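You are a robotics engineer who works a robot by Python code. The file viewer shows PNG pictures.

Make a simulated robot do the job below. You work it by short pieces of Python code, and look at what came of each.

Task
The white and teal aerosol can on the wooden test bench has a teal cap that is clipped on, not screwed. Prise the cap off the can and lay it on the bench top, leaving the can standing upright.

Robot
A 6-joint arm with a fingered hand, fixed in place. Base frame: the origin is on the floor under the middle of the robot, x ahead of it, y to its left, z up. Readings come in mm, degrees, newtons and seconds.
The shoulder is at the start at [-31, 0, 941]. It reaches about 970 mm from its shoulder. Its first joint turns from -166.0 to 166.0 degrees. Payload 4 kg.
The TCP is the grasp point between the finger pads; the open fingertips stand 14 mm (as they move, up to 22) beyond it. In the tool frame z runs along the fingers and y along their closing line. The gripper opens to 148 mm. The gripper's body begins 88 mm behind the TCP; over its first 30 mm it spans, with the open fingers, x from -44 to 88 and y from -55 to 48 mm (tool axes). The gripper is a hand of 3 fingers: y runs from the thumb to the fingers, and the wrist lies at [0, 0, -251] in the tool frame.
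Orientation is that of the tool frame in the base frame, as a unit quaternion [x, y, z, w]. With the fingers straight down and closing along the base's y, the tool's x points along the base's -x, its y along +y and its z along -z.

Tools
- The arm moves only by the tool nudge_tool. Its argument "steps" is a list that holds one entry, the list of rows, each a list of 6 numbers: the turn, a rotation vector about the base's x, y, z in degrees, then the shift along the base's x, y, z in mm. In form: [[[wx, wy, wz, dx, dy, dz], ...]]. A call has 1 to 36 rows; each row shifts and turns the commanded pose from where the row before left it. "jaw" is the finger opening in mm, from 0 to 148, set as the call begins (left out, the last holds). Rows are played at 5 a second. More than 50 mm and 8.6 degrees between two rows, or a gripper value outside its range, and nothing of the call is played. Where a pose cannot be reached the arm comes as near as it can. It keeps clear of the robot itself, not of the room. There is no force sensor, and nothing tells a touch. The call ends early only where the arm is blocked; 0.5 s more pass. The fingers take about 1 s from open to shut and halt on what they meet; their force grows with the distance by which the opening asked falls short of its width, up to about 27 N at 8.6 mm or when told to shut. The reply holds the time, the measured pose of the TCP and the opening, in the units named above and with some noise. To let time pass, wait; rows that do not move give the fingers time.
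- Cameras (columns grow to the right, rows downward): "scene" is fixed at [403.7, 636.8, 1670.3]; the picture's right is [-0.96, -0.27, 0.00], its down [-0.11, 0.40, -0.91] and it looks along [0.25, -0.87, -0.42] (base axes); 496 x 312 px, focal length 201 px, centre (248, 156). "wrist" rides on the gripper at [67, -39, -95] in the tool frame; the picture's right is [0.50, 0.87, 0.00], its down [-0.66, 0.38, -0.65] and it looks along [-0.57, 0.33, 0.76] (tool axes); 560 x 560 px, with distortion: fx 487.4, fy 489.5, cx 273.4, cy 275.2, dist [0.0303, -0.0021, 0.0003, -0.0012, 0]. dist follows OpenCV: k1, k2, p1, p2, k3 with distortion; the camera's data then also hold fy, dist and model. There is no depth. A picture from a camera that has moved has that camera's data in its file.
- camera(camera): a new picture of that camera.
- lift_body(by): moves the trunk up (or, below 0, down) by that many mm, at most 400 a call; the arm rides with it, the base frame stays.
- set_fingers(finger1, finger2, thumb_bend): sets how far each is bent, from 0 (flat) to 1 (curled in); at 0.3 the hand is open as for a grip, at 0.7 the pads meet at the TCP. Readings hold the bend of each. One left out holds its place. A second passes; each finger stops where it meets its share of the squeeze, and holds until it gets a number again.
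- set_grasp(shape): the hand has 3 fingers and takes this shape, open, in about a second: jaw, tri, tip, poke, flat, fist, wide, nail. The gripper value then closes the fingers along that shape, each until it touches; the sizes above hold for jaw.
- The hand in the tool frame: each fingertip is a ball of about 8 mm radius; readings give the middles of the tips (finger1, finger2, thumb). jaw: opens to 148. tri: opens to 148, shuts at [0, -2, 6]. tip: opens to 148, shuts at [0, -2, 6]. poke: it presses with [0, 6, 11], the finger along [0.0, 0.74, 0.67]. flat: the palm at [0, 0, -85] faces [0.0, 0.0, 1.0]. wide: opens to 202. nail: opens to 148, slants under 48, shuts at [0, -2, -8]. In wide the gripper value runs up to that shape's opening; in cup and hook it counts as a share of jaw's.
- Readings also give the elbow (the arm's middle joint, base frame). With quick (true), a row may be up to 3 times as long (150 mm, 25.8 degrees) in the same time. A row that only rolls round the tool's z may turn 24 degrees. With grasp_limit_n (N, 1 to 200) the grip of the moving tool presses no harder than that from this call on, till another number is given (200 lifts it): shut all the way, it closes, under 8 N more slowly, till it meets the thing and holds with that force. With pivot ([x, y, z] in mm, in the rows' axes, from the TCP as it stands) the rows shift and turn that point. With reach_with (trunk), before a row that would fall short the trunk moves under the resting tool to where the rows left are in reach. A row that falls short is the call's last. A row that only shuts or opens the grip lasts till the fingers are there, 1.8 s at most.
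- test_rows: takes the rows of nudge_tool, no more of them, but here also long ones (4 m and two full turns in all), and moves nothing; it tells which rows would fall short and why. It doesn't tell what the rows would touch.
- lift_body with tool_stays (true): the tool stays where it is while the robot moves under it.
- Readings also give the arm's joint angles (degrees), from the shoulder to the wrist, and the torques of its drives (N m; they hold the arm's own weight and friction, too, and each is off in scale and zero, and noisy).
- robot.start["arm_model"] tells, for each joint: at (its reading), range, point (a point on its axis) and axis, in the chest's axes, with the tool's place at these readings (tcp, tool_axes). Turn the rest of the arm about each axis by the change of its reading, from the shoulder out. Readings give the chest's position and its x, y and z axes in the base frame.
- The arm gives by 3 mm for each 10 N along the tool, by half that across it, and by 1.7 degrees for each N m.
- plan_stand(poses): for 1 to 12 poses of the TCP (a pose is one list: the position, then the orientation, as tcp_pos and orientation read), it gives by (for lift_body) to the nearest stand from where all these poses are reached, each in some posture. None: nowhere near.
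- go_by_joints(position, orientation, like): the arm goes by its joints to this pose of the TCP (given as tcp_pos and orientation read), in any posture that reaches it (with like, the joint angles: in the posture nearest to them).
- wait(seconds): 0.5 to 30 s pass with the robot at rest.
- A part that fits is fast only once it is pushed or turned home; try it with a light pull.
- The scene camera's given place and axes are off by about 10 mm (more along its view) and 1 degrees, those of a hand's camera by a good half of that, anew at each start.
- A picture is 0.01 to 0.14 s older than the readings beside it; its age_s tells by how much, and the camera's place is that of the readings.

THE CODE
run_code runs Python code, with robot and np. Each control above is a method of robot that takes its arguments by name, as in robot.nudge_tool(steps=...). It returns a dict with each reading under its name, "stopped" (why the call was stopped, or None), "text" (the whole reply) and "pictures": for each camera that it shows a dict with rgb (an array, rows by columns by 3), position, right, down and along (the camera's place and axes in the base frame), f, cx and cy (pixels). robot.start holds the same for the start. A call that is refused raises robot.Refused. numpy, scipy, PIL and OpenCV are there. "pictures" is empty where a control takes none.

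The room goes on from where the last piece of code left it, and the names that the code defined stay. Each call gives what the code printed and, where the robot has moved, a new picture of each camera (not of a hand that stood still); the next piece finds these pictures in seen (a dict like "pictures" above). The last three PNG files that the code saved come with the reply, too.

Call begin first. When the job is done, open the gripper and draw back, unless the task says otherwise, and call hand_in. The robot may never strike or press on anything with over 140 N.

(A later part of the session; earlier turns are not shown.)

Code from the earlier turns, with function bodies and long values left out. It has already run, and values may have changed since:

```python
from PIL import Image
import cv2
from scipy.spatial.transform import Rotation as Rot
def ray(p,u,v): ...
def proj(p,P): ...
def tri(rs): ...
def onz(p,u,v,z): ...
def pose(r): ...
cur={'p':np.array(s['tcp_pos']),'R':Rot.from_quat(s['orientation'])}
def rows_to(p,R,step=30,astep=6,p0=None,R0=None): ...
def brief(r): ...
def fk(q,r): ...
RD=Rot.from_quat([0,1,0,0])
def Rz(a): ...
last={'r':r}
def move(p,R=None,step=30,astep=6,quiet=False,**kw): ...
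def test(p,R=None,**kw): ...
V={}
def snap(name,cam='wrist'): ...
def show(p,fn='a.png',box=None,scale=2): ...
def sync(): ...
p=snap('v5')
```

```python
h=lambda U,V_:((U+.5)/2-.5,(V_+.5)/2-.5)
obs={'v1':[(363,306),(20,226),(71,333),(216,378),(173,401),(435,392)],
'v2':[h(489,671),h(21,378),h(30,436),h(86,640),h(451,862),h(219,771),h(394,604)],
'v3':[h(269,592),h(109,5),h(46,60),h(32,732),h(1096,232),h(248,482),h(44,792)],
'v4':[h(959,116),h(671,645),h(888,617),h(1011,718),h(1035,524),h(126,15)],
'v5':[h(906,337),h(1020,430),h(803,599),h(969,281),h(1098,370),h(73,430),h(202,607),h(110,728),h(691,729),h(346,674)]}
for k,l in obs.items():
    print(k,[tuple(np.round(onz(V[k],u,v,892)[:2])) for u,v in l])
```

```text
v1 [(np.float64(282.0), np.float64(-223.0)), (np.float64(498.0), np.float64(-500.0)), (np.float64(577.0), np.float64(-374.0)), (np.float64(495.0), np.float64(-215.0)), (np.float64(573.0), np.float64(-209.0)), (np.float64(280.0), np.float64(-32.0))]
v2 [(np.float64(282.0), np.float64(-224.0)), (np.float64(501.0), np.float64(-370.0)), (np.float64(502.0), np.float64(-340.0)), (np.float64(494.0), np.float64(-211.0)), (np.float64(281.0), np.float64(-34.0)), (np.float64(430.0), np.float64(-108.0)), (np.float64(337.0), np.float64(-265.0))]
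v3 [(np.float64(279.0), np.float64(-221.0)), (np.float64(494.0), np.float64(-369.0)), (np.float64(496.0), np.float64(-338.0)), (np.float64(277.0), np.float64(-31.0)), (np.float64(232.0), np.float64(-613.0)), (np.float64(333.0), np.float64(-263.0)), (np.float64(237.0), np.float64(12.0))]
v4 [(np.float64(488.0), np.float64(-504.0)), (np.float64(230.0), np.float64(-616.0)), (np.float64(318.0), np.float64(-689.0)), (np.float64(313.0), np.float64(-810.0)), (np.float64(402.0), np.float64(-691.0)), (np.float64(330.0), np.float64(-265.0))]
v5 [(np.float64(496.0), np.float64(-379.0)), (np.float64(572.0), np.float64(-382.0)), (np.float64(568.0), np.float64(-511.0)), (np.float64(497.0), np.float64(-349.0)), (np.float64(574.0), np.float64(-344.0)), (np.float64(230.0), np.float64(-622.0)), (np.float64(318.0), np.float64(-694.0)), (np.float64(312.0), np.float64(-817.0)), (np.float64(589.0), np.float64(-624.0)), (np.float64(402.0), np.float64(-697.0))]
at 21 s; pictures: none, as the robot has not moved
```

```python
from scipy.optimize import least_squares
F={'kA':[('v1',0),('v2',0),('v3',0)],'wc1':[('v1',1),('v4',0)],'wc2':[('v1',2),('v5',1)],'wc3':[('v2',1),('v3',1),('v5',0)],
'y1':[('v1',3),('v2',3)],'y2':[('v2',2),('v3',2),('v5',3)],'kB':[('v1',5),('v2',4),('v3',3)],'kC':[('v2',6),('v3',5),('v4',5)],
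'kD':[('v3',4),('v4',1),('v5',5)],'kE':[('v4',2),('v5',6)],'kF':[('v4',3),('v5',7)],'kG':[('v4',4),('v5',9)]}
def corr(p,x):
    M=np.array([p['right'],p['down'],p['along']]).T
    q=dict(p); q['position']=np.array(p['position'])+M@x[3:6]
    M2=M@Rot.from_rotvec(np.radians(x[:3])).as_matrix()
    q['right'],q['down'],q['along']=M2.T
    return q
# can observations (2x coords): bottom rim, seam (cap lower edge), cap top silhouette
canobs={
'v2':{'bot':[h(330,232),h(390,262),h(419,305),h(280,246)],'seam':[h(250,427),h(200,437),h(320,445),h(365,482)],'top':[h(250,697),h(180,678),h(320,677),h(120,625)]},
'v3':{'bot':[h(480,141),h(420,163),h(545,170)],'seam':[h(450,315),h(390,325),h(520,336),h(560,375)],'top':[h(450,616),h(370,595),h(530,590),h(325,548)]},
'v4':{'bot':[h(575,157),h(510,180),h(635,183)],'seam':[h(580,341),h(520,356),h(640,356),h(485,382)],'top':[h(582,631),h(510,613),h(660,610),h(470,577)]},
'v5':{'bot':[h(578,183),h(520,202),h(635,203)],'seam':[h(585,372),h(525,384),h(645,386),h(490,412)],'top':[h(585,656),h(515,636),h(660,636),h(478,600)]}}
sil={'v2':[h(180,435),h(128,535),h(378,520),h(366,600),h(405,400),h(240,320)],'v3':[h(345,370),h(318,460),h(572,420),h(572,480),h(375,270),h(569,280)],
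'v4':[h(463,430),h(457,510),h(690,420),h(705,490),h(477,310),h(668,310)],'v5':[h(471,450),h(464,520),h(694,450),h(707,520),h(484,330),h(671,330)]}
names=list(F); vs=['v1','v2','v3','v4','v5']
def res(x):
    out=[]; zt=x[6]; cx,cy,rad,zs,ztop,rb=x[7:13]
    cams={v:corr(corr(V[v],x[:6]),x[13+6*i:19+6*i]) for i,v in enumerate(vs)}
    for j,n in enumerate(names):
        P=np.r_[x[43+2*j:45+2*j],zt+(0.5 if n[0] in 'wy' else 0)]
        for v,i in F[n]: out+=list((proj(cams[v],P)[0]-obs[v][i])/0.7)
    for v,d in canobs.items():
        for u in d['bot']: out.append((np.linalg.norm(onz(cams[v],*u,zt+1)[:2]-[cx,cy])-rb)/1.0)
        for u in d['seam']: out.append((np.linalg.norm(onz(cams[v],*u,zs)[:2]-[cx,cy])-rad)/0.7)
        for u in d['top']: out.append((np.linalg.norm(onz(cams[v],*u,ztop-1)[:2]-[cx,cy])-(rad-2))/0.7)
        for u in sil[v]:
            o,dd=ray(cams[v],*u); n=np.array([-dd[1],dd[0]]);n/=np.linalg.norm(n)
            out.append((abs(n@(o[:2]-[cx,cy]))-rad)/0.7)
    out.append((rb-rad)/0.5)
    out+=list(x[:3]/0.6)+list(x[3:6]/5)
    for i in range(5): out+=list(x[13+6*i:16+6*i]/0.15)+list(x[16+6*i:19+6*i]/0.5)
    return np.array(out)
x0=np.r_[np.zeros(6),892,370,-431,30,1020,1070,30,np.zeros(30),np.concatenate([onz(V[F[n][0][0]],*obs[F[n][0][0]][F[n][0][1]],892)[:2] for n in names])]
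sol=least_squares(res,x0);x=sol.x
sd=np.sqrt(np.diag(np.linalg.inv(sol.jac.T@sol.jac)))
print(np.sqrt(np.mean(sol.fun**2)));print(x[:13]);print(sd[:13])
XC=x[:6].copy()
```

```text
0.5672208464893141
[  -0.53   -0.05    0.11    2.66   -0.98   -1.08  903.97  366.79 -427.92   31.72 1030.74 1075.51   32.15]
[0.16 0.3  0.35 1.49 3.67 4.04 6.7  0.64 0.52 0.41 5.72 5.49 0.47]
at 21 s; pictures: none, as the robot has not moved
```

```python
ims=[]
for g in (110,80,65,40,0):
    r=robot.nudge_tool(steps=[[[0]*6]*3],jaw=g)
    print(g,r['finger_gap'],r['bend'],r['fingertips'],r['joint torques'])
    p=snap('g%d'%g); p['tips']=r['fingertips']; p['pose']=pose(r)
    im=p['rgb'].copy(); P,R=pose(r)
    for cam,col in ((p,(255,0,0)),(corr(p,XC),(255,255,0))):
        T=P+R.apply(r['fingertips'])
        for t,(u,v) in zip(T,proj(cam,T)):
            cv2.circle(im,(int(round(u)),int(round(v))),int(8*487/np.linalg.norm(t-cam['position'])),col,1)
    ims.append(im)
Image.fromarray(np.vstack([np.hstack(ims[1:3]),np.hstack(ims[3:5])])).save('a.png')
```

```text
110 106.2 [0.4, 0.41, 0.41] [[53.7, 30.7, 5.9], [-54.0, 30.7, 6.0], [0.6, -62.7, 5.6]] [1.57, -14.38, 0.15, -7.34, -0.08, 0.04, 0.02]
80 79.4 [0.49, 0.49, 0.48] [[41.5, 23.4, 5.8], [-41.1, 24.0, 5.7], [-0.1, -48.3, 5.8]] [1.45, -14.4, 0.15, -7.28, -0.04, 0.06, 0.0]
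65 64.6 [0.53, 0.53, 0.53] [[34.8, 21.1, 4.8], [-34.8, 20.0, 6.3], [-0.2, -40.8, 5.8]] [1.53, -14.49, 0.21, -7.31, -0.04, 0.07, 0.0]
40 39.6 [0.6, 0.59, 0.6] [[23.4, 13.5, 6.0], [-24.3, 14.3, 6.4], [0.6, -27.8, 5.6]] [1.49, -14.56, 0.08, -7.51, -0.06, 0.06, -0.02]
0 0.0 [0.7, 0.7, 0.7] [[7.2, 4.3, 5.8], [-4.9, 3.3, 6.2], [0.7, -4.2, 5.8]] [1.53, -14.29, 0.22, -7.48, -0.07, 0.05, 0.0]
at 30 s; pictures: scene, wrist, a.png
```

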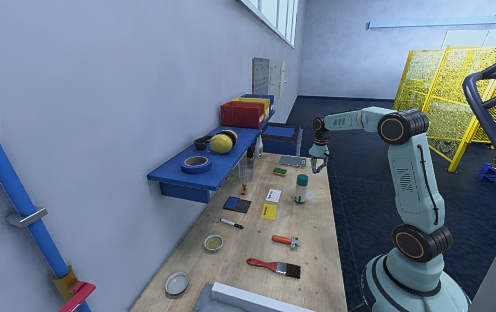

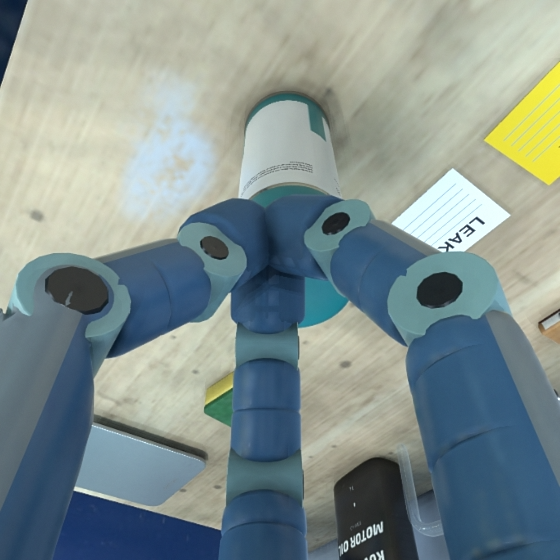

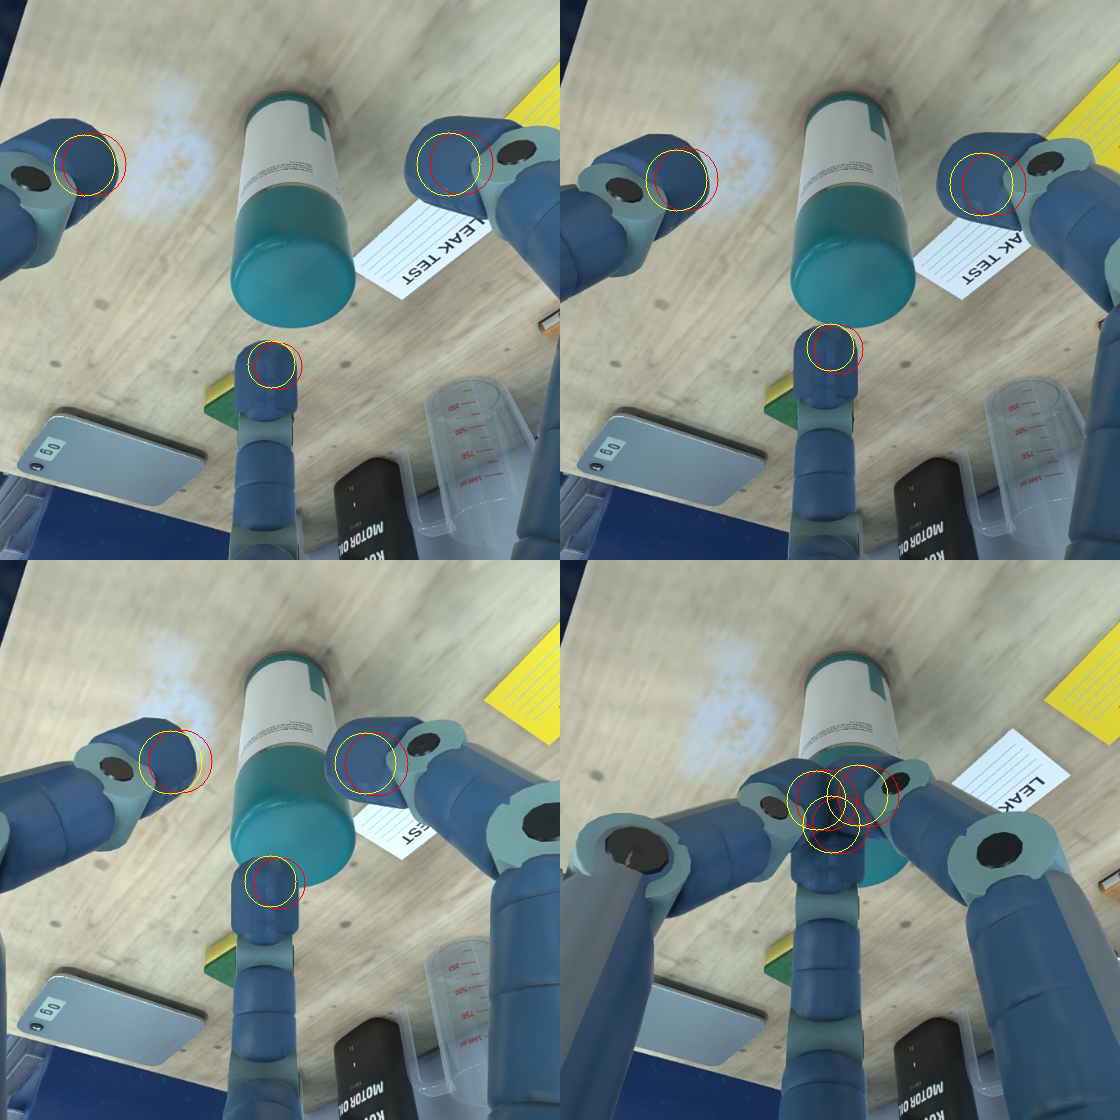

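```python
CAN=np.array([366.8,-427.9])
sync()
R0=Rz(180)*RD
test([*CAN,1140],R0)
move([*CAN,1140],R0,step=15,astep=5,quiet=True); sync()
move([*CAN,1115],R0,step=5,quiet=True); sync()
move([*CAN,1108],R0,step=2); 
def tq(n=3):
    T=[];P=[];Q=[];Ft=[]
    for i in range(n):
        r=robot.wait(seconds=0.5);T.append(r['joint torques']);P.append(r['tcp_pos']);Q.append(r['orientation']);Ft.append(r['fingertips'])
    last['r']=r
    return np.mean(T,0),np.mean(P,0),Rot.from_quat(Q).mean(),np.mean(Ft,0)
T0,P0,_,Ft0=tq();print(T0,P0,Ft0[:,2])
for i in range(16):
    move(cur['p']-[0,0,1.5],quiet=True)
    T,P,_,Ft=tq(2);print(cur['p'][2],P,T-T0,Ft[:,2])
    if (T-T0)[3]>0.9 or (T-T0)[1]>2.2: break
```

```text
every row is in reach
fingertips at the last pose, as now bent (base frame): [[373.0, -431.0, 1133.0], [363.0, -431.0, 1133.0], [368.0, -423.0, 1133.0]]
{'time': 38.3, 'stopped': None, 'tcp_pos': [367.7, -429.0, 1106.9], 'orientation': [1.0, -0.002, -0.002, -0.001], 'finger_gap': 0.0, 'bend': [0.71, 0.7, 0.7], 'joint angles': [50.0, 29.3, 0.0, 75.8, 5.1, 71.1, 38.6], 'joint torques': [2.01, -19.14, 0.36, -7.52, -0.08, 0.04, 0.03]}
[  2.02 -19.2    0.24  -7.39  -0.01   0.01   0.  ] [ 367.43 -428.9  1106.9 ] [6.3 6.2 5.8]
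1106.5 [ 366.2  -428.2  1106.25] [-0.    0.04  0.08 -0.03  0.03  0.02 -0.01] [6.3 6.2 5.8]
1105.0 [ 366.6  -428.1  1102.65] [-0.15 -0.05 -0.   -0.07  0.01  0.02  0.01] [6.3 6.2 5.8]
1103.5 [ 368.4  -427.75 1102.1 ] [-0.2  -0.04 -0.04  0.15  0.    0.03 -0.03] [6.3 6.2 5.8]
1102.0 [ 368.1 -427.8 1099.9] [-0.16  0.16 -0.32  0.04  0.02 -0.01  0.  ] [6.3 6.2 5.8]
1100.5 [ 366.6 -428.  1098.8] [-0.18  0.04 -0.07  0.    0.01  0.   -0.01] [6.3 6.2 5.8]
1099.0 [ 368.2  -425.7  1096.75] [-0.02 -0.04 -0.14  0.06  0.03  0.04  0.  ] [6.3 6.2 5.8]
1097.5 [ 367.4  -425.4  1096.95] [-0.07 -0.03  0.13 -0.    0.01  0.02 -0.01] [6.3 6.2 5.8]
1096.0 [ 365.9 -427.  1094.9] [-0.35  0.06 -0.05 -0.03  0.    0.04  0.  ] [6.3 6.2 5.8]
1094.5 [ 366.8  -427.05 1094.4 ] [-0.12 -0.11 -0.05 -0.03  0.02  0.01 -0.01] [6.3 6.2 5.8]
1093.0 [ 367.  -428.2 1093.4] [-0.05 -0.22  0.03 -0.09  0.03 -0.02  0.01] [6.3 6.2 5.8]
1091.5 [ 366.8 -427.9 1091.4] [-0.11  0.68 -0.06  0.31 -0.05 -0.14 -0.01] [6.3 6.2 5.8]
1090.0 [ 366.6 -427.9 1091. ] [-0.62  3.34 -0.06  1.83  0.14 -0.05  0.01] [6.3 6.2 5.8]
at 58 s; pictures: scene, wrist
```

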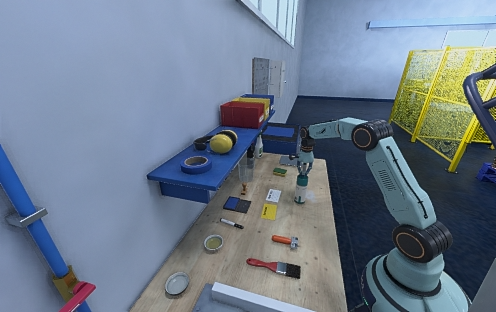

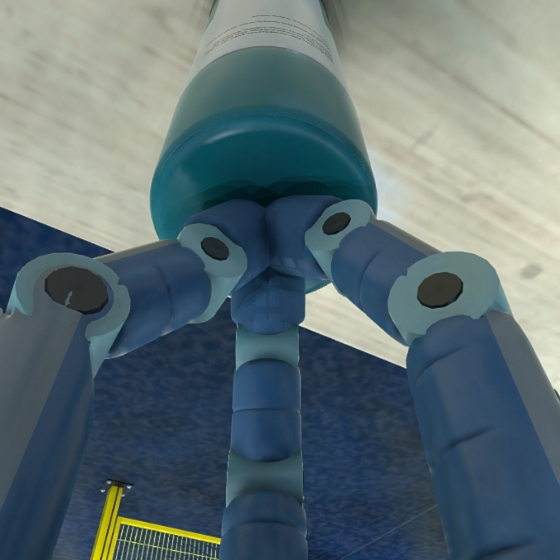

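```python
move([*CAN,1112],step=5,quiet=True)
r=robot.nudge_tool(steps=[[[0]*6]*4],jaw=105)
p=snap('c1')
move([*CAN,1053],step=6)
T0,P0,Rm0,Ft0=tq(4);print(T0,P0,Ft0)
p=snap('c2');show(V['c1'],'a.png');show(p,'b.png')
ps=snap('s1','scene');show(ps,'c.png',(270,130,340,215),12)
```

```text
{'time': 63.7, 'stopped': None, 'tcp_pos': [365.6, -428.9, 1050.9], 'orientation': [1.0, -0.002, -0.002, -0.001], 'finger_gap': 102.3, 'bend': [0.42, 0.42, 0.42], 'joint angles': [49.5, 32.0, 0.0, 80.8, 5.3, 63.5, 38.4], 'joint torques': [1.74, -20.27, 0.11, -6.95, -0.02, -0.04, 0.0]}
[  1.84 -19.53   0.14  -7.25   0.01   0.03   0.  ] [ 366.33 -427.75 1051.78] [[ 52.9  30.3   6. ]
 [-51.4  31.    6.5]
 [  0.  -60.9   6.2]]
at 66 s; pictures: scene, wrist, a.png, b.png, c.png
```

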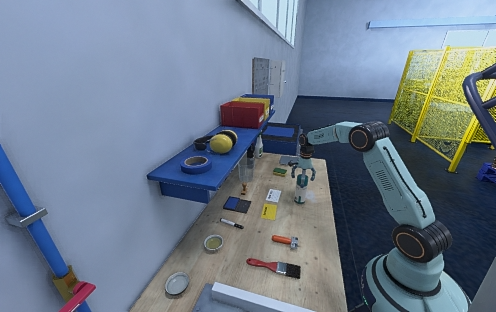

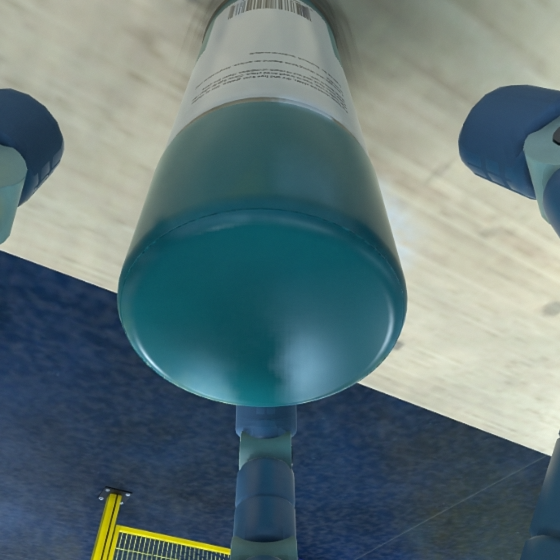

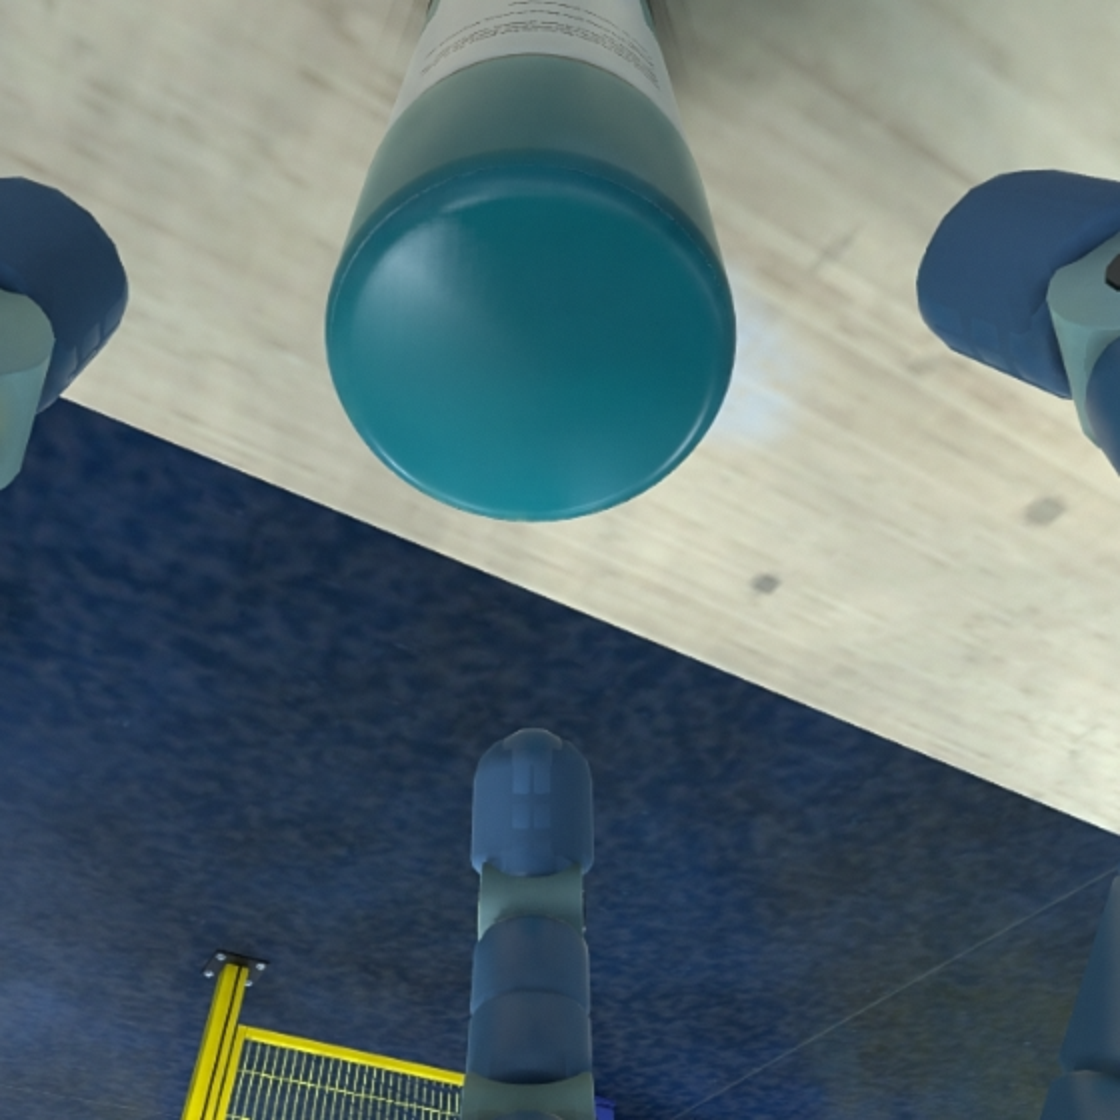

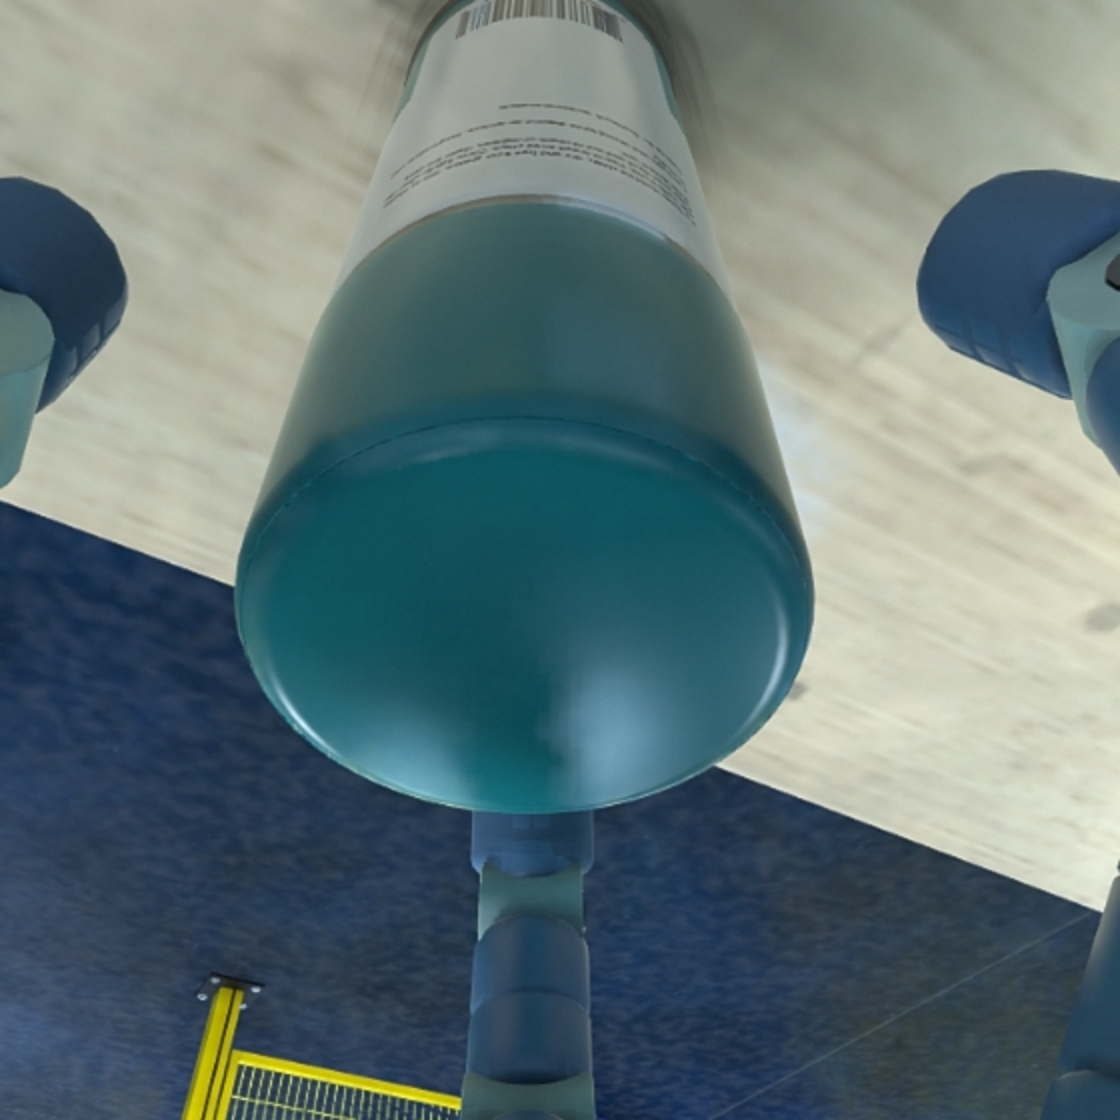

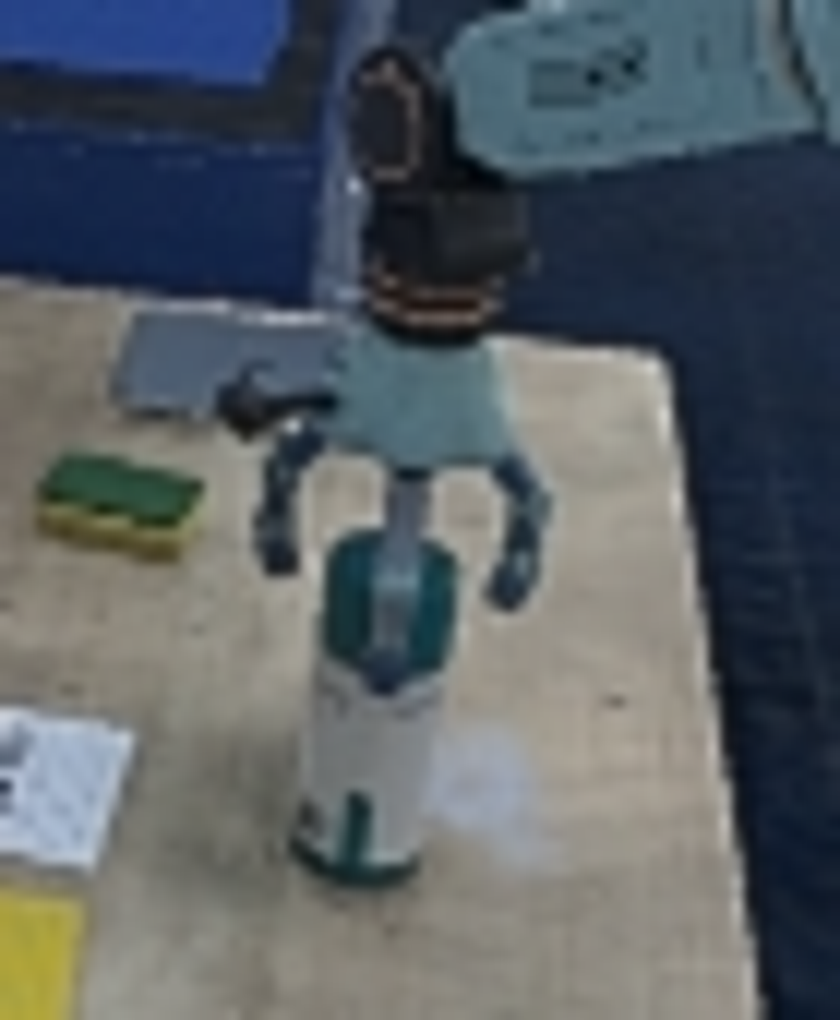

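```python
canobs['c1']={'bot':[],'seam':[h(535,55),h(460,69),h(610,72),h(405,110),h(665,118)],'top':[h(532,521),h(420,488),h(645,488),h(350,410),h(715,410)]}
canobs['c2']={'bot':[h(412,55),h(660,35)],'seam':[h(530,203),h(430,220),h(630,223),h(360,265),h(705,272)],'top':[h(530,813),h(360,776),h(700,770),h(270,700),h(785,700)]}
sil['c1']=[h(385,135),h(345,255),h(690,160),h(724,270)]
sil['c2']=[h(320,320),h(260,500),h(745,330),h(795,510)]
obs['c1']=[h(765,583),h(1044,511)];F['kD'].append(('c1',0));F['kE'].append(('c1',1))
vs=['v1','v2','v3','v4','v5','c1','c2'];nv=len(vs);o0=13+6*nv
def res(x):
    out=[]; zt=x[6]; cx,cy,rad,zs,ztop,rb=x[7:13]
    cams={v:corr(corr(V[v],x[:6]),x[13+6*i:19+6*i]) for i,v in enumerate(vs)}
    for j,n in enumerate(names):
        P=np.r_[x[o0+2*j:o0+2+2*j],zt+(0.5 if n[0] in 'wy' else 0)]
        for v,i in F[n]: out+=list((proj(cams[v],P)[0]-obs[v][i])/0.7)
    for v,d in canobs.items():
        for u in d['bot']: out.append((np.linalg.norm(onz(cams[v],*u,zt+1)[:2]-[cx,cy])-rb)/1.0)
        for u in d['seam']: out.append((np.linalg.norm(onz(cams[v],*u,zs)[:2]-[cx,cy])-rad)/0.5)
        for u in d['top']: out.append((np.linalg.norm(onz(cams[v],*u,ztop-2)[:2]-[cx,cy])-(rad-1.5))/0.7)
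        for u in sil[v]:
            o,dd=ray(cams[v],*u); n=np.array([-dd[1],dd[0]]);n/=np.linalg.norm(n)
            out.append((abs(n@(o[:2]-[cx,cy]))-rad)/0.5)
    out.append((rb-rad)/0.5); out.append((ztop-1075.5)/2)
    out+=list(x[:3]/0.6)+list(x[3:6]/5)
    for i in range(nv): out+=list(x[13+6*i:16+6*i]/0.15)+list(x[16+6*i:19+6*i]/0.7)
    return np.array(out)
x0=np.r_[x[:43],np.zeros(12),x[43:]]
sol=least_squares(res,x0);x2=sol.x
sd=np.sqrt(np.diag(np.linalg.inv(sol.jac.T@sol.jac)))
print(np.sqrt(np.mean(sol.fun**2)));print(x2[:13]);print(sd[:13])
XC=x2[:6].copy()
```

```text
0.6033006367348045
[  -0.5     0.06   -0.05    1.81   -0.87   -0.32  903.62  367.12 -427.85   31.58 1030.16 1075.56   32.12]
[0.14 0.26 0.31 1.2  1.37 1.95 2.35 0.54 0.56 0.22 1.94 1.86 0.32]
at 66 s; pictures: none, as the robot has not moved
```

```python
def wrench(dT,r):
    p,R,pts,ax=fk(r['joint angles'],r)
    idx=[0,1,3,4,5,6]
    J=np.array([np.r_[np.cross(ax[i],(p-pts[i])/1000),ax[i]] for i in idx])
    return -np.linalg.solve(J,np.array(dT)[idx])   # wrench of the world on the hand at the TCP
def state(n=3,T_ref=None):
    T,P,R,Ft=tq(n); r=last['r']
    w=wrench(T-(T0 if T_ref is None else T_ref),r)
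    print('P',P,'tilt',(R*R0.inv()).as_rotvec(degrees=True),'gap',r['finger_gap'],'F',w[:3],'M',w[3:]);print('   tips',Ft.ravel())
    return T,P,R,Ft,w
T0,P0,Rm0,Ft0=tq(8);print(T0,P0)
r=robot.nudge_tool(steps=[[[0]*6]*4],jaw=78);state()
r=robot.nudge_tool(steps=[[[0]*6]*8],jaw=0,grasp_limit_n=4);state();print(r['text'])
p=snap('c3');show(p,'a.png')
r=robot.nudge_tool(steps=[[[0]*6]*5],jaw=0,grasp_limit_n=200);state();print(r['text'])
p=snap('c4');show(p,'b.png')
```

```text
[  1.91 -19.66   0.21  -7.2    0.02   0.02  -0.01] [ 366.6 -427.5 1051.9]
P [ 366.6  -427.47 1051.9 ] tilt [ 0.11  0.23 -0.23] gap 78.4 F [ 0.31 -0.11 -0.02] M [0.04 0.06 0.01]
   tips [ 41.6  24.    5.8 -41.   22.9   6.3   0.1 -47.    5.5]
P [ 366.7 -427.3 1051.7] tilt [ 0.11  0.11 -0.23] gap 61.3 F [ 0.24  0.06 -0.21] M [0.16 0.02 0.  ]
   tips [ 33.8  19.8   6.3 -33.3  18.9   6.5  -0.6 -39.    5.5]
time: 75.4
tcp_pos: [366.7, -427.3, 1051.8]
orientation: [1.0, -0.002, -0.001, -0.001]
finger_gap: 61.3
shape: jaw
bend: [0.53, 0.54, 0.54]
fingertips: [[33.8, 19.8, 6.3], [-33.3, 18.9, 6.5], [-0.6, -39.0, 5.5]]
joint angles: [49.5, 31.9, 0.0, 80.9, 5.4, 63.4, 38.3]
joint torques: [2.19, -19.93, 0.26, -7.54, -0.09, -0.12, 0.0]
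elbow: [164.1, -175.4, 1423.8]
joints allow a turn about the tool's z of: [130.0, -210.0]
trunk travel left (down, up): [-293.0, 24.0]
chest position: [-47.8, -0.9, 1148.3]
chest axes: [[0.9939, 0.0, -0.1103], [0.0, 1.0, 0.0], [0.1103, 0.0, 0.9939]]
P [ 366.4 -427.9 1052. ] tilt [ 0.11  0.23 -0.23] gap 59.5 F [ 0.02  0.2  -1.83] M [0.09 0.03 0.02]
   tips [ 32.3  19.2   5.9 -30.9  16.3   4.9   0.4 -37.3   6.5]
time: 78.0
tcp_pos: [366.4, -427.9, 1052.0]
orientation: [1.0, -0.002, -0.002, -0.001]
finger_gap: 59.0
shape: jaw
bend: [0.54, 0.55, 0.54]
fingertips: [[32.3, 19.2, 5.9], [-30.9, 16.3, 4.9], [0.4, -37.3, 6.5]]
joint angles: [49.5, 31.9, 0.0, 80.8, 5.3, 63.4, 38.4]
joint torques: [2.14, -20.45, 0.33, -7.75, 0.0, -0.04, 0.03]
elbow: [165.2, -176.1, 1425.0]
joints allow a turn about the tool's z of: [130.0, -210.0]
trunk travel left (down, up): [-293.0, 24.0]
chest position: [-47.7, -1.0, 1148.3]
chest axes: [[0.9939, 0.0, -0.1104], [0.0, 1.0, 0.0], [0.1104, 0.0, 0.9939]]
at 80 s; pictures: scene, wrist, a.png, b.png
```

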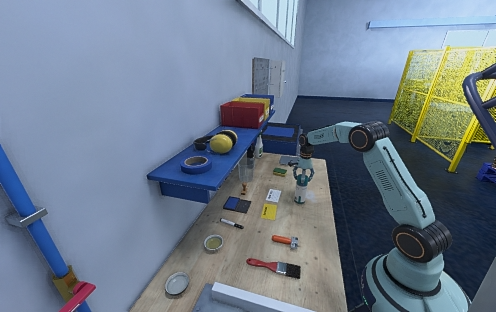

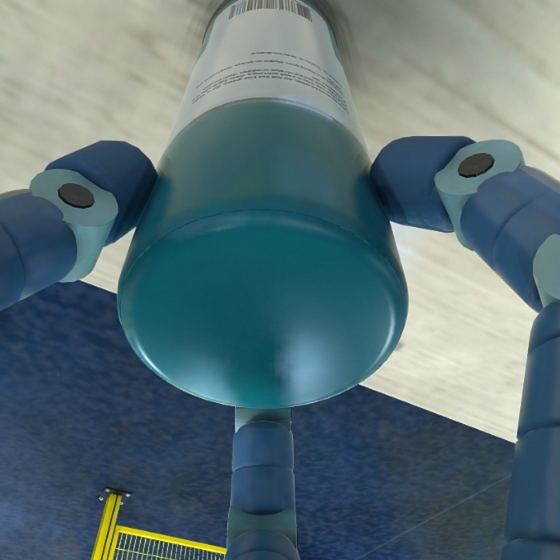

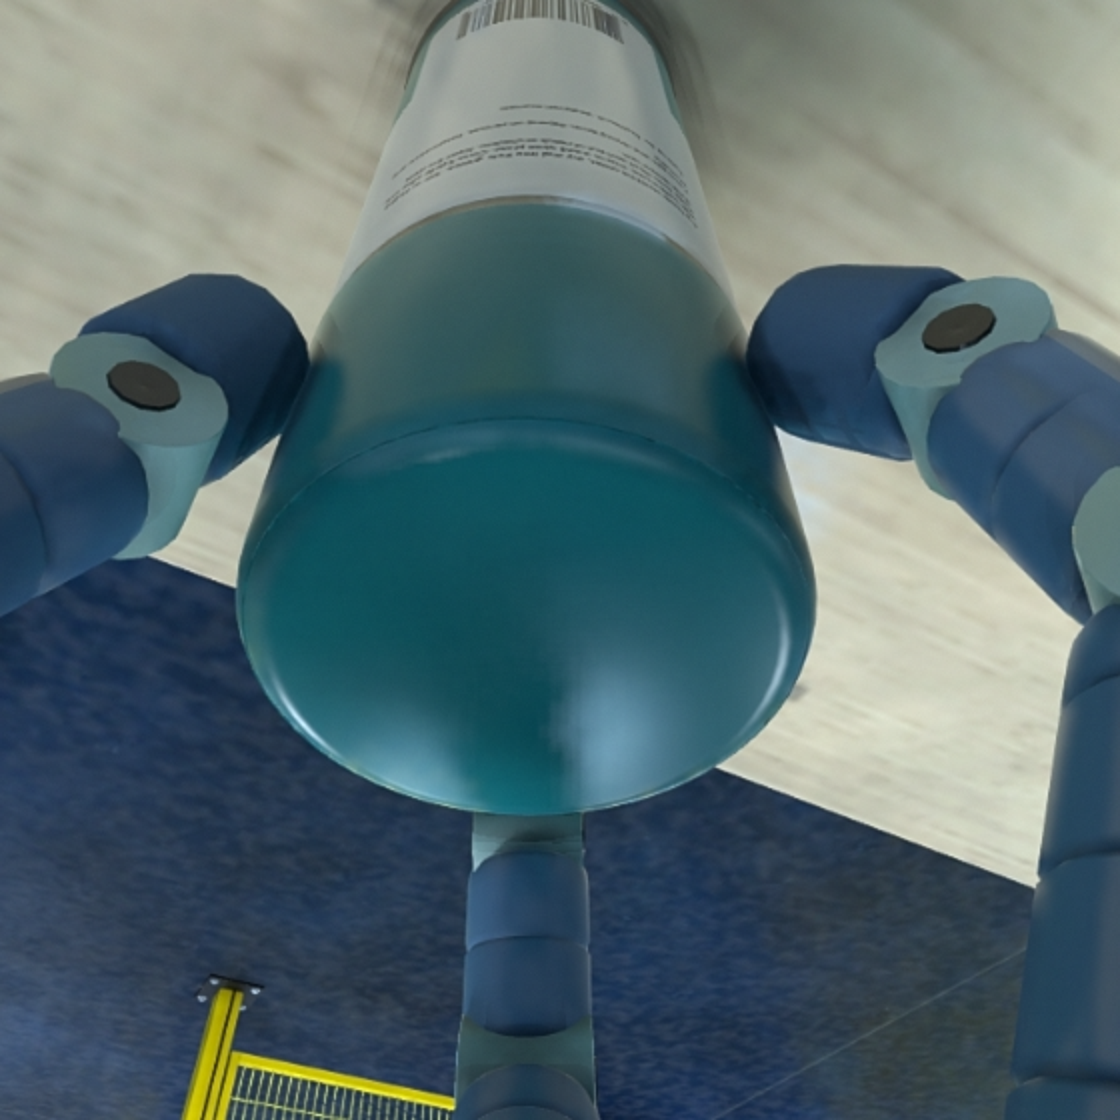

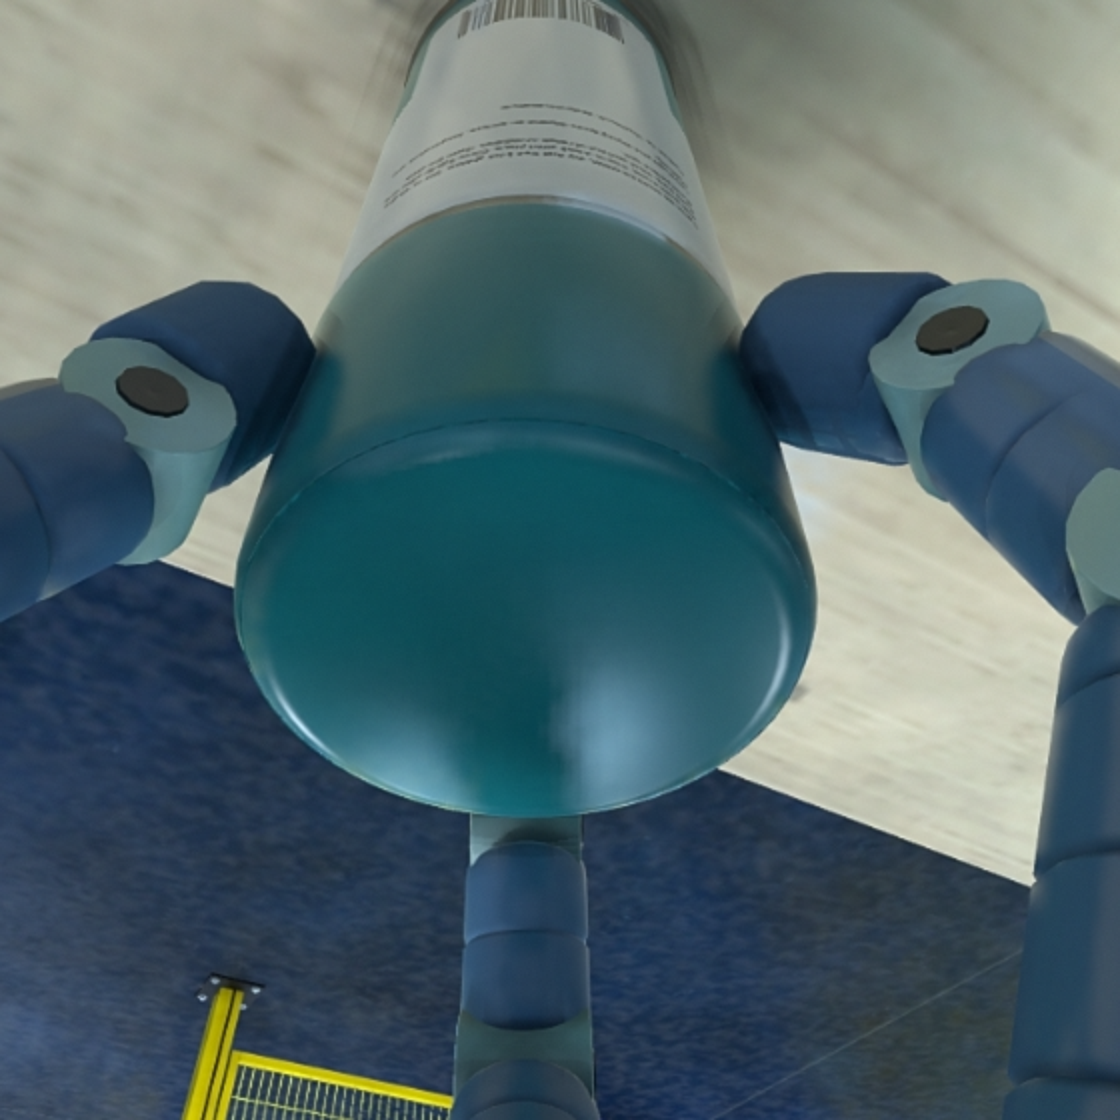

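```python
PG=cur['p'].copy()
for dz in (2,4,7):
    move(PG+[0,0,dz],step=1,quiet=True); state(4)
p=snap('c5');show(p,'a.png')
```

```text
P [ 367.05 -427.8  1053.8 ] tilt [ 0.11  0.23 -0.23] gap 59.5 F [-0.23  0.33 -3.06] M [-0.07 -0.08  0.02]
   tips [ 32.3  19.2   5.9 -30.9  16.3   4.9   0.4 -37.3   6.5]
P [ 366.5  -428.77 1054.85] tilt [ 0.11  0.23 -0.23] gap 59.2 F [-0.28  0.32 -3.22] M [-0.07 -0.09  0.01]
   tips [ 32.3  19.2   5.9 -30.9  16.3   4.9   0.4 -37.3   6.5]
P [ 368.05 -426.62 1058.1 ] tilt [ 0.11  0.23 -0.23] gap 59.1 F [-0.68  0.95 -3.43] M [-0.23 -0.21 -0.  ]
   tips [ 32.3  19.2   5.9 -30.9  16.3   4.9   0.4 -37.3   6.5]
at 89 s; pictures: scene, wrist, a.png
```

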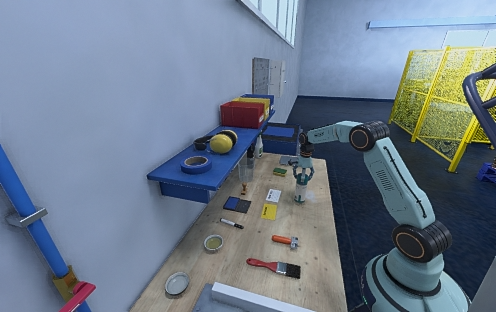

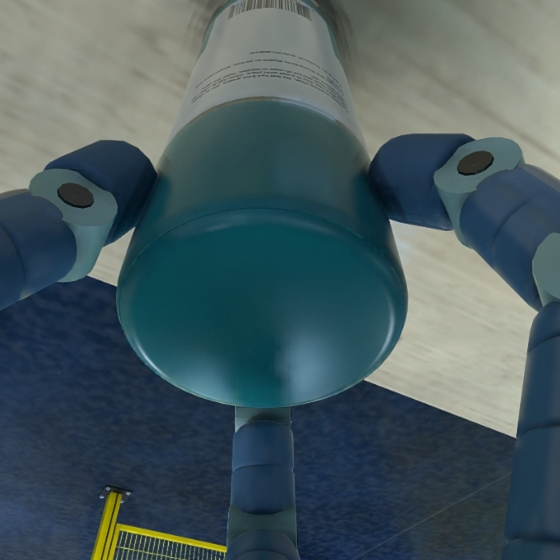

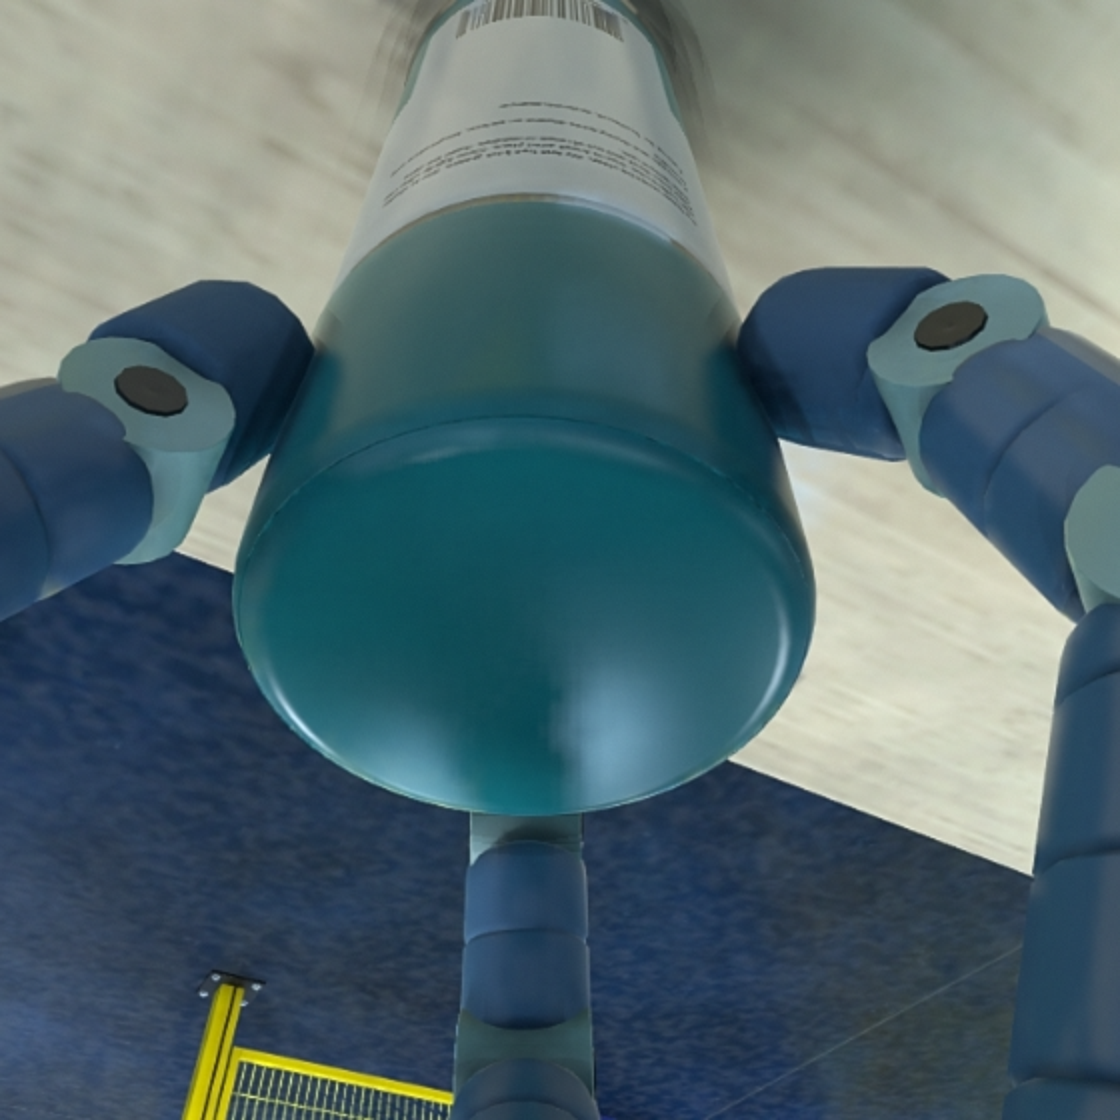

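```python
for dz in (0,-2,-4):
    move(PG+[0,0,dz],step=1,quiet=True); state(3)
p=snap('d0')
HINGE=np.array([367.1,-459.5,1031.])
def lever(a,dz=0,dy=0):
    Rr=Rot.from_euler('x',a,degrees=True)
    return HINGE+Rr.apply(PG-HINGE)+[0,dy,dz], Rr*R0
for a in (1,2,3):
    P,R=lever(a,-4); move(P,R,step=1,astep=0.5,quiet=True); print('a',a); state(3)
p=snap('d1');show(p,'a.png')
```

```text
P [ 366.8  -429.2  1052.33] tilt [ 0.11  0.23 -0.23] gap 59.2 F [-0.05 -0.04 -3.15] M [ 0.   -0.02  0.01]
   tips [ 32.3  19.2   5.9 -32.4  17.8   5.    0.4 -37.3   6.5]
P [ 367.33 -428.9  1051.67] tilt [ 0.11  0.23 -0.23] gap 59.2 F [ 0.3  -0.27 -2.93] M [0.1  0.05 0.01]
   tips [ 32.3  19.2   5.9 -32.2  16.2   5.5   0.4 -37.3   6.5]
P [ 367.3 -428.8 1051.2] tilt [ 0.11  0.23 -0.23] gap 59.3 F [ 1.02 -1.44  2.51] M [ 0.17  0.13 -0.01]
   tips [ 32.3  19.2   5.9 -30.8  17.2   4.7   0.4 -37.3   6.5]
a 1
P [ 367.27 -429.07 1051.1 ] tilt [ 0.92  0.11 -0.11] gap 59.6 F [ 0.48 -0.96  3.1 ] M [-0.02  0.04  0.01]
   tips [ 32.3   19.2    5.9  -31.43  17.4    4.83   0.4  -37.3    6.5 ]
a 2
P [ 367.03 -429.5  1050.9 ] tilt [ 1.72 -0.   -0.08] gap 59.5 F [ 0.38 -0.39  2.4 ] M [-0.1   0.13 -0.  ]
   tips [ 32.3  19.2   5.9 -32.7  17.8   5.1   0.2 -37.7   7. ]
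a 3
P [ 366.8 -431.4 1050.8] tilt [ 2.48 -0.11  0.  ] gap 59.5 F [ 0.92 -1.19  2.53] M [-0.11  0.22  0.02]
   tips [ 32.3  19.2   5.9 -32.7  17.8   5.1   0.2 -37.7   7. ]
at 103 s; pictures: scene, wrist, a.png
```

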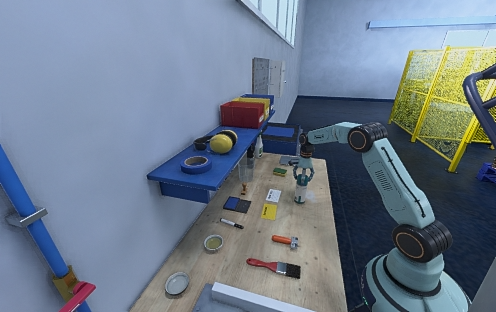

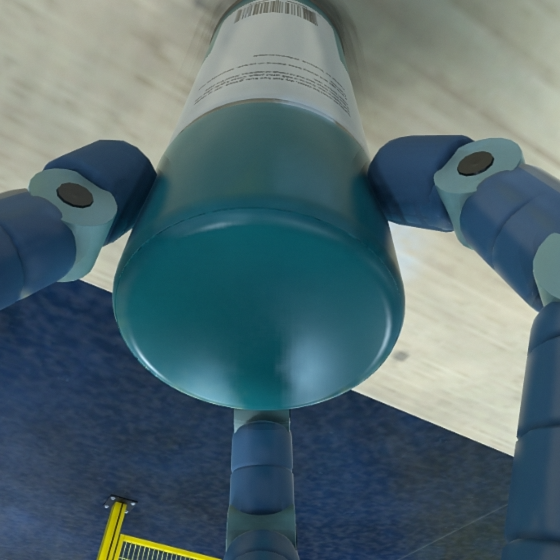

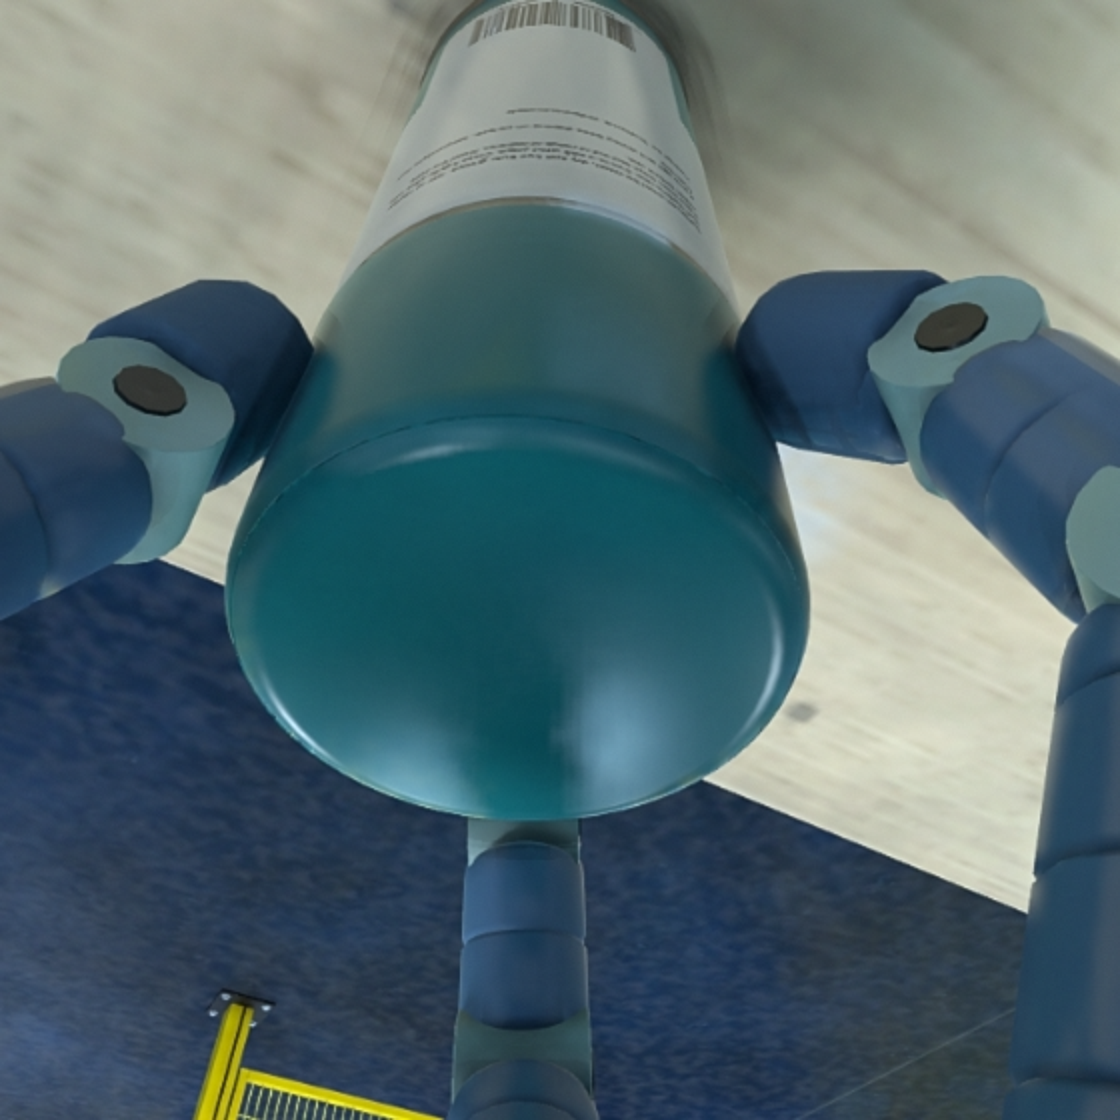

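```python
P,R=lever(0,-4); move(P,R,step=1,astep=0.5,quiet=True)
P,R=lever(0,-2); move(P,R,step=1,astep=0.5,quiet=True); state()
r=robot.nudge_tool(steps=[[[0]*6]*6],jaw=75)
r=robot.nudge_tool(steps=[[[0]*6]*4],jaw=125)
show(snap('e0'),'a.png')
LOG=[]
def rec(n=4):
    for i in range(n):
        r=robot.wait(seconds=0.5); LOG.append({k:r[k] for k in ('joint angles','joint torques','chest axes','chest position','tcp_pos','orientation')}); last['r']=r
for a,b,dy,dz in [(0,0,0,0),(6,0,0,0),(12,0,0,0),(18,0,5,10),(12,0,5,5),(6,0,0,0),(0,0,0,0),(-8,0,0,0),(-14,0,0,10),(0,10,0,10),(0,-10,0,10),(0,0,0,30),(0,0,0,0)]:
    R=Rot.from_euler('xy',[a,b],degrees=True)*R0
    move(PG+[0,dy,dz],R,step=5,astep=3,quiet=True); rec()
    print(a,b,np.mean([l['joint torques'] for l in LOG[-4:]],0),(pose(LOG[-1])[1]*R0.inv()).as_rotvec(degrees=True),pose(LOG[-1])[0]-cur['p'])
```

```text
P [ 367.4 -428.  1050. ] tilt [0.11 0.23 0.  ] gap 59.7 F [ 0.43 -1.02  2.41] M [0.21 0.21 0.03]
   tips [ 33.1  19.7   4.9 -32.2  16.8   5.9  -0.4 -37.7   4.6]
0 0 [  1.86 -19.58   0.28  -7.11   0.02   0.02  -0.02] [0.   0.23 0.  ] [ 1.1  0.3 -2.1]
6 0 [  2.02 -20.33   0.25  -7.11   0.06   0.12  -0.01] [ 6.19  0.11 -0.11] [ 0.7 -0.6  0.3]
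12 0 [  2.07 -21.34   0.09  -7.09   0.13   0.2   -0.02] [12.17  0.23  0.  ] [-0.1 -0.2  0. ]
18 0 [  2.2  -21.99   0.26  -7.15   0.2    0.31  -0.  ] [18.06  0.12 -0.12] [ 1.   0.7 -1. ]
12 0 [  2.21 -20.89   0.13  -7.21   0.14   0.23  -0.01] [12.29 -0.11  0.  ] [ 0.7  2.  -1.5]
6 0 [  1.99 -20.45   0.23  -7.07   0.1    0.13   0.  ] [ 6.19 -0.11 -0.11] [ 1.4  1.3 -1.4]
0 0 [  1.94 -19.59   0.24  -7.23   0.03   0.03  -0.01] [ 0.23 -0.23 -0.11] [-0.1  1.7 -1.5]
-8 0 [  1.75 -18.6    0.24  -7.12  -0.07  -0.08   0.  ] [-7.91  0.   -0.11] [ 1.1 -0.9 -1.8]
-14 0 [  1.68 -17.8    0.2   -7.16  -0.14  -0.15  -0.  ] [-13.89   0.11  -0.11] [ 1.   0.2 -0.9]
0 10 [  1.94 -20.88   0.07  -7.28  -0.14   0.14   0.  ] [0.23 9.76 0.23] [ 0.7  0.9 -1.2]
0 -10 [  1.88 -18.34   0.2   -7.22   0.13  -0.08   0.  ] [ -0.  -10.1   0. ] [ 0.9  0.3 -2. ]
0 0 [  1.92 -19.49   0.26  -7.28   0.03   0.02   0.  ] [-0.   -0.11 -0.11] [-0.8 -0.6 -2.2]
0 0 [  1.92 -19.62   0.12  -7.21   0.01   0.03  -0.01] [-0.   -0.11 -0.11] [ 0.7  0.2 -0.5]
at 152 s; pictures: scene, wrist, a.png
```

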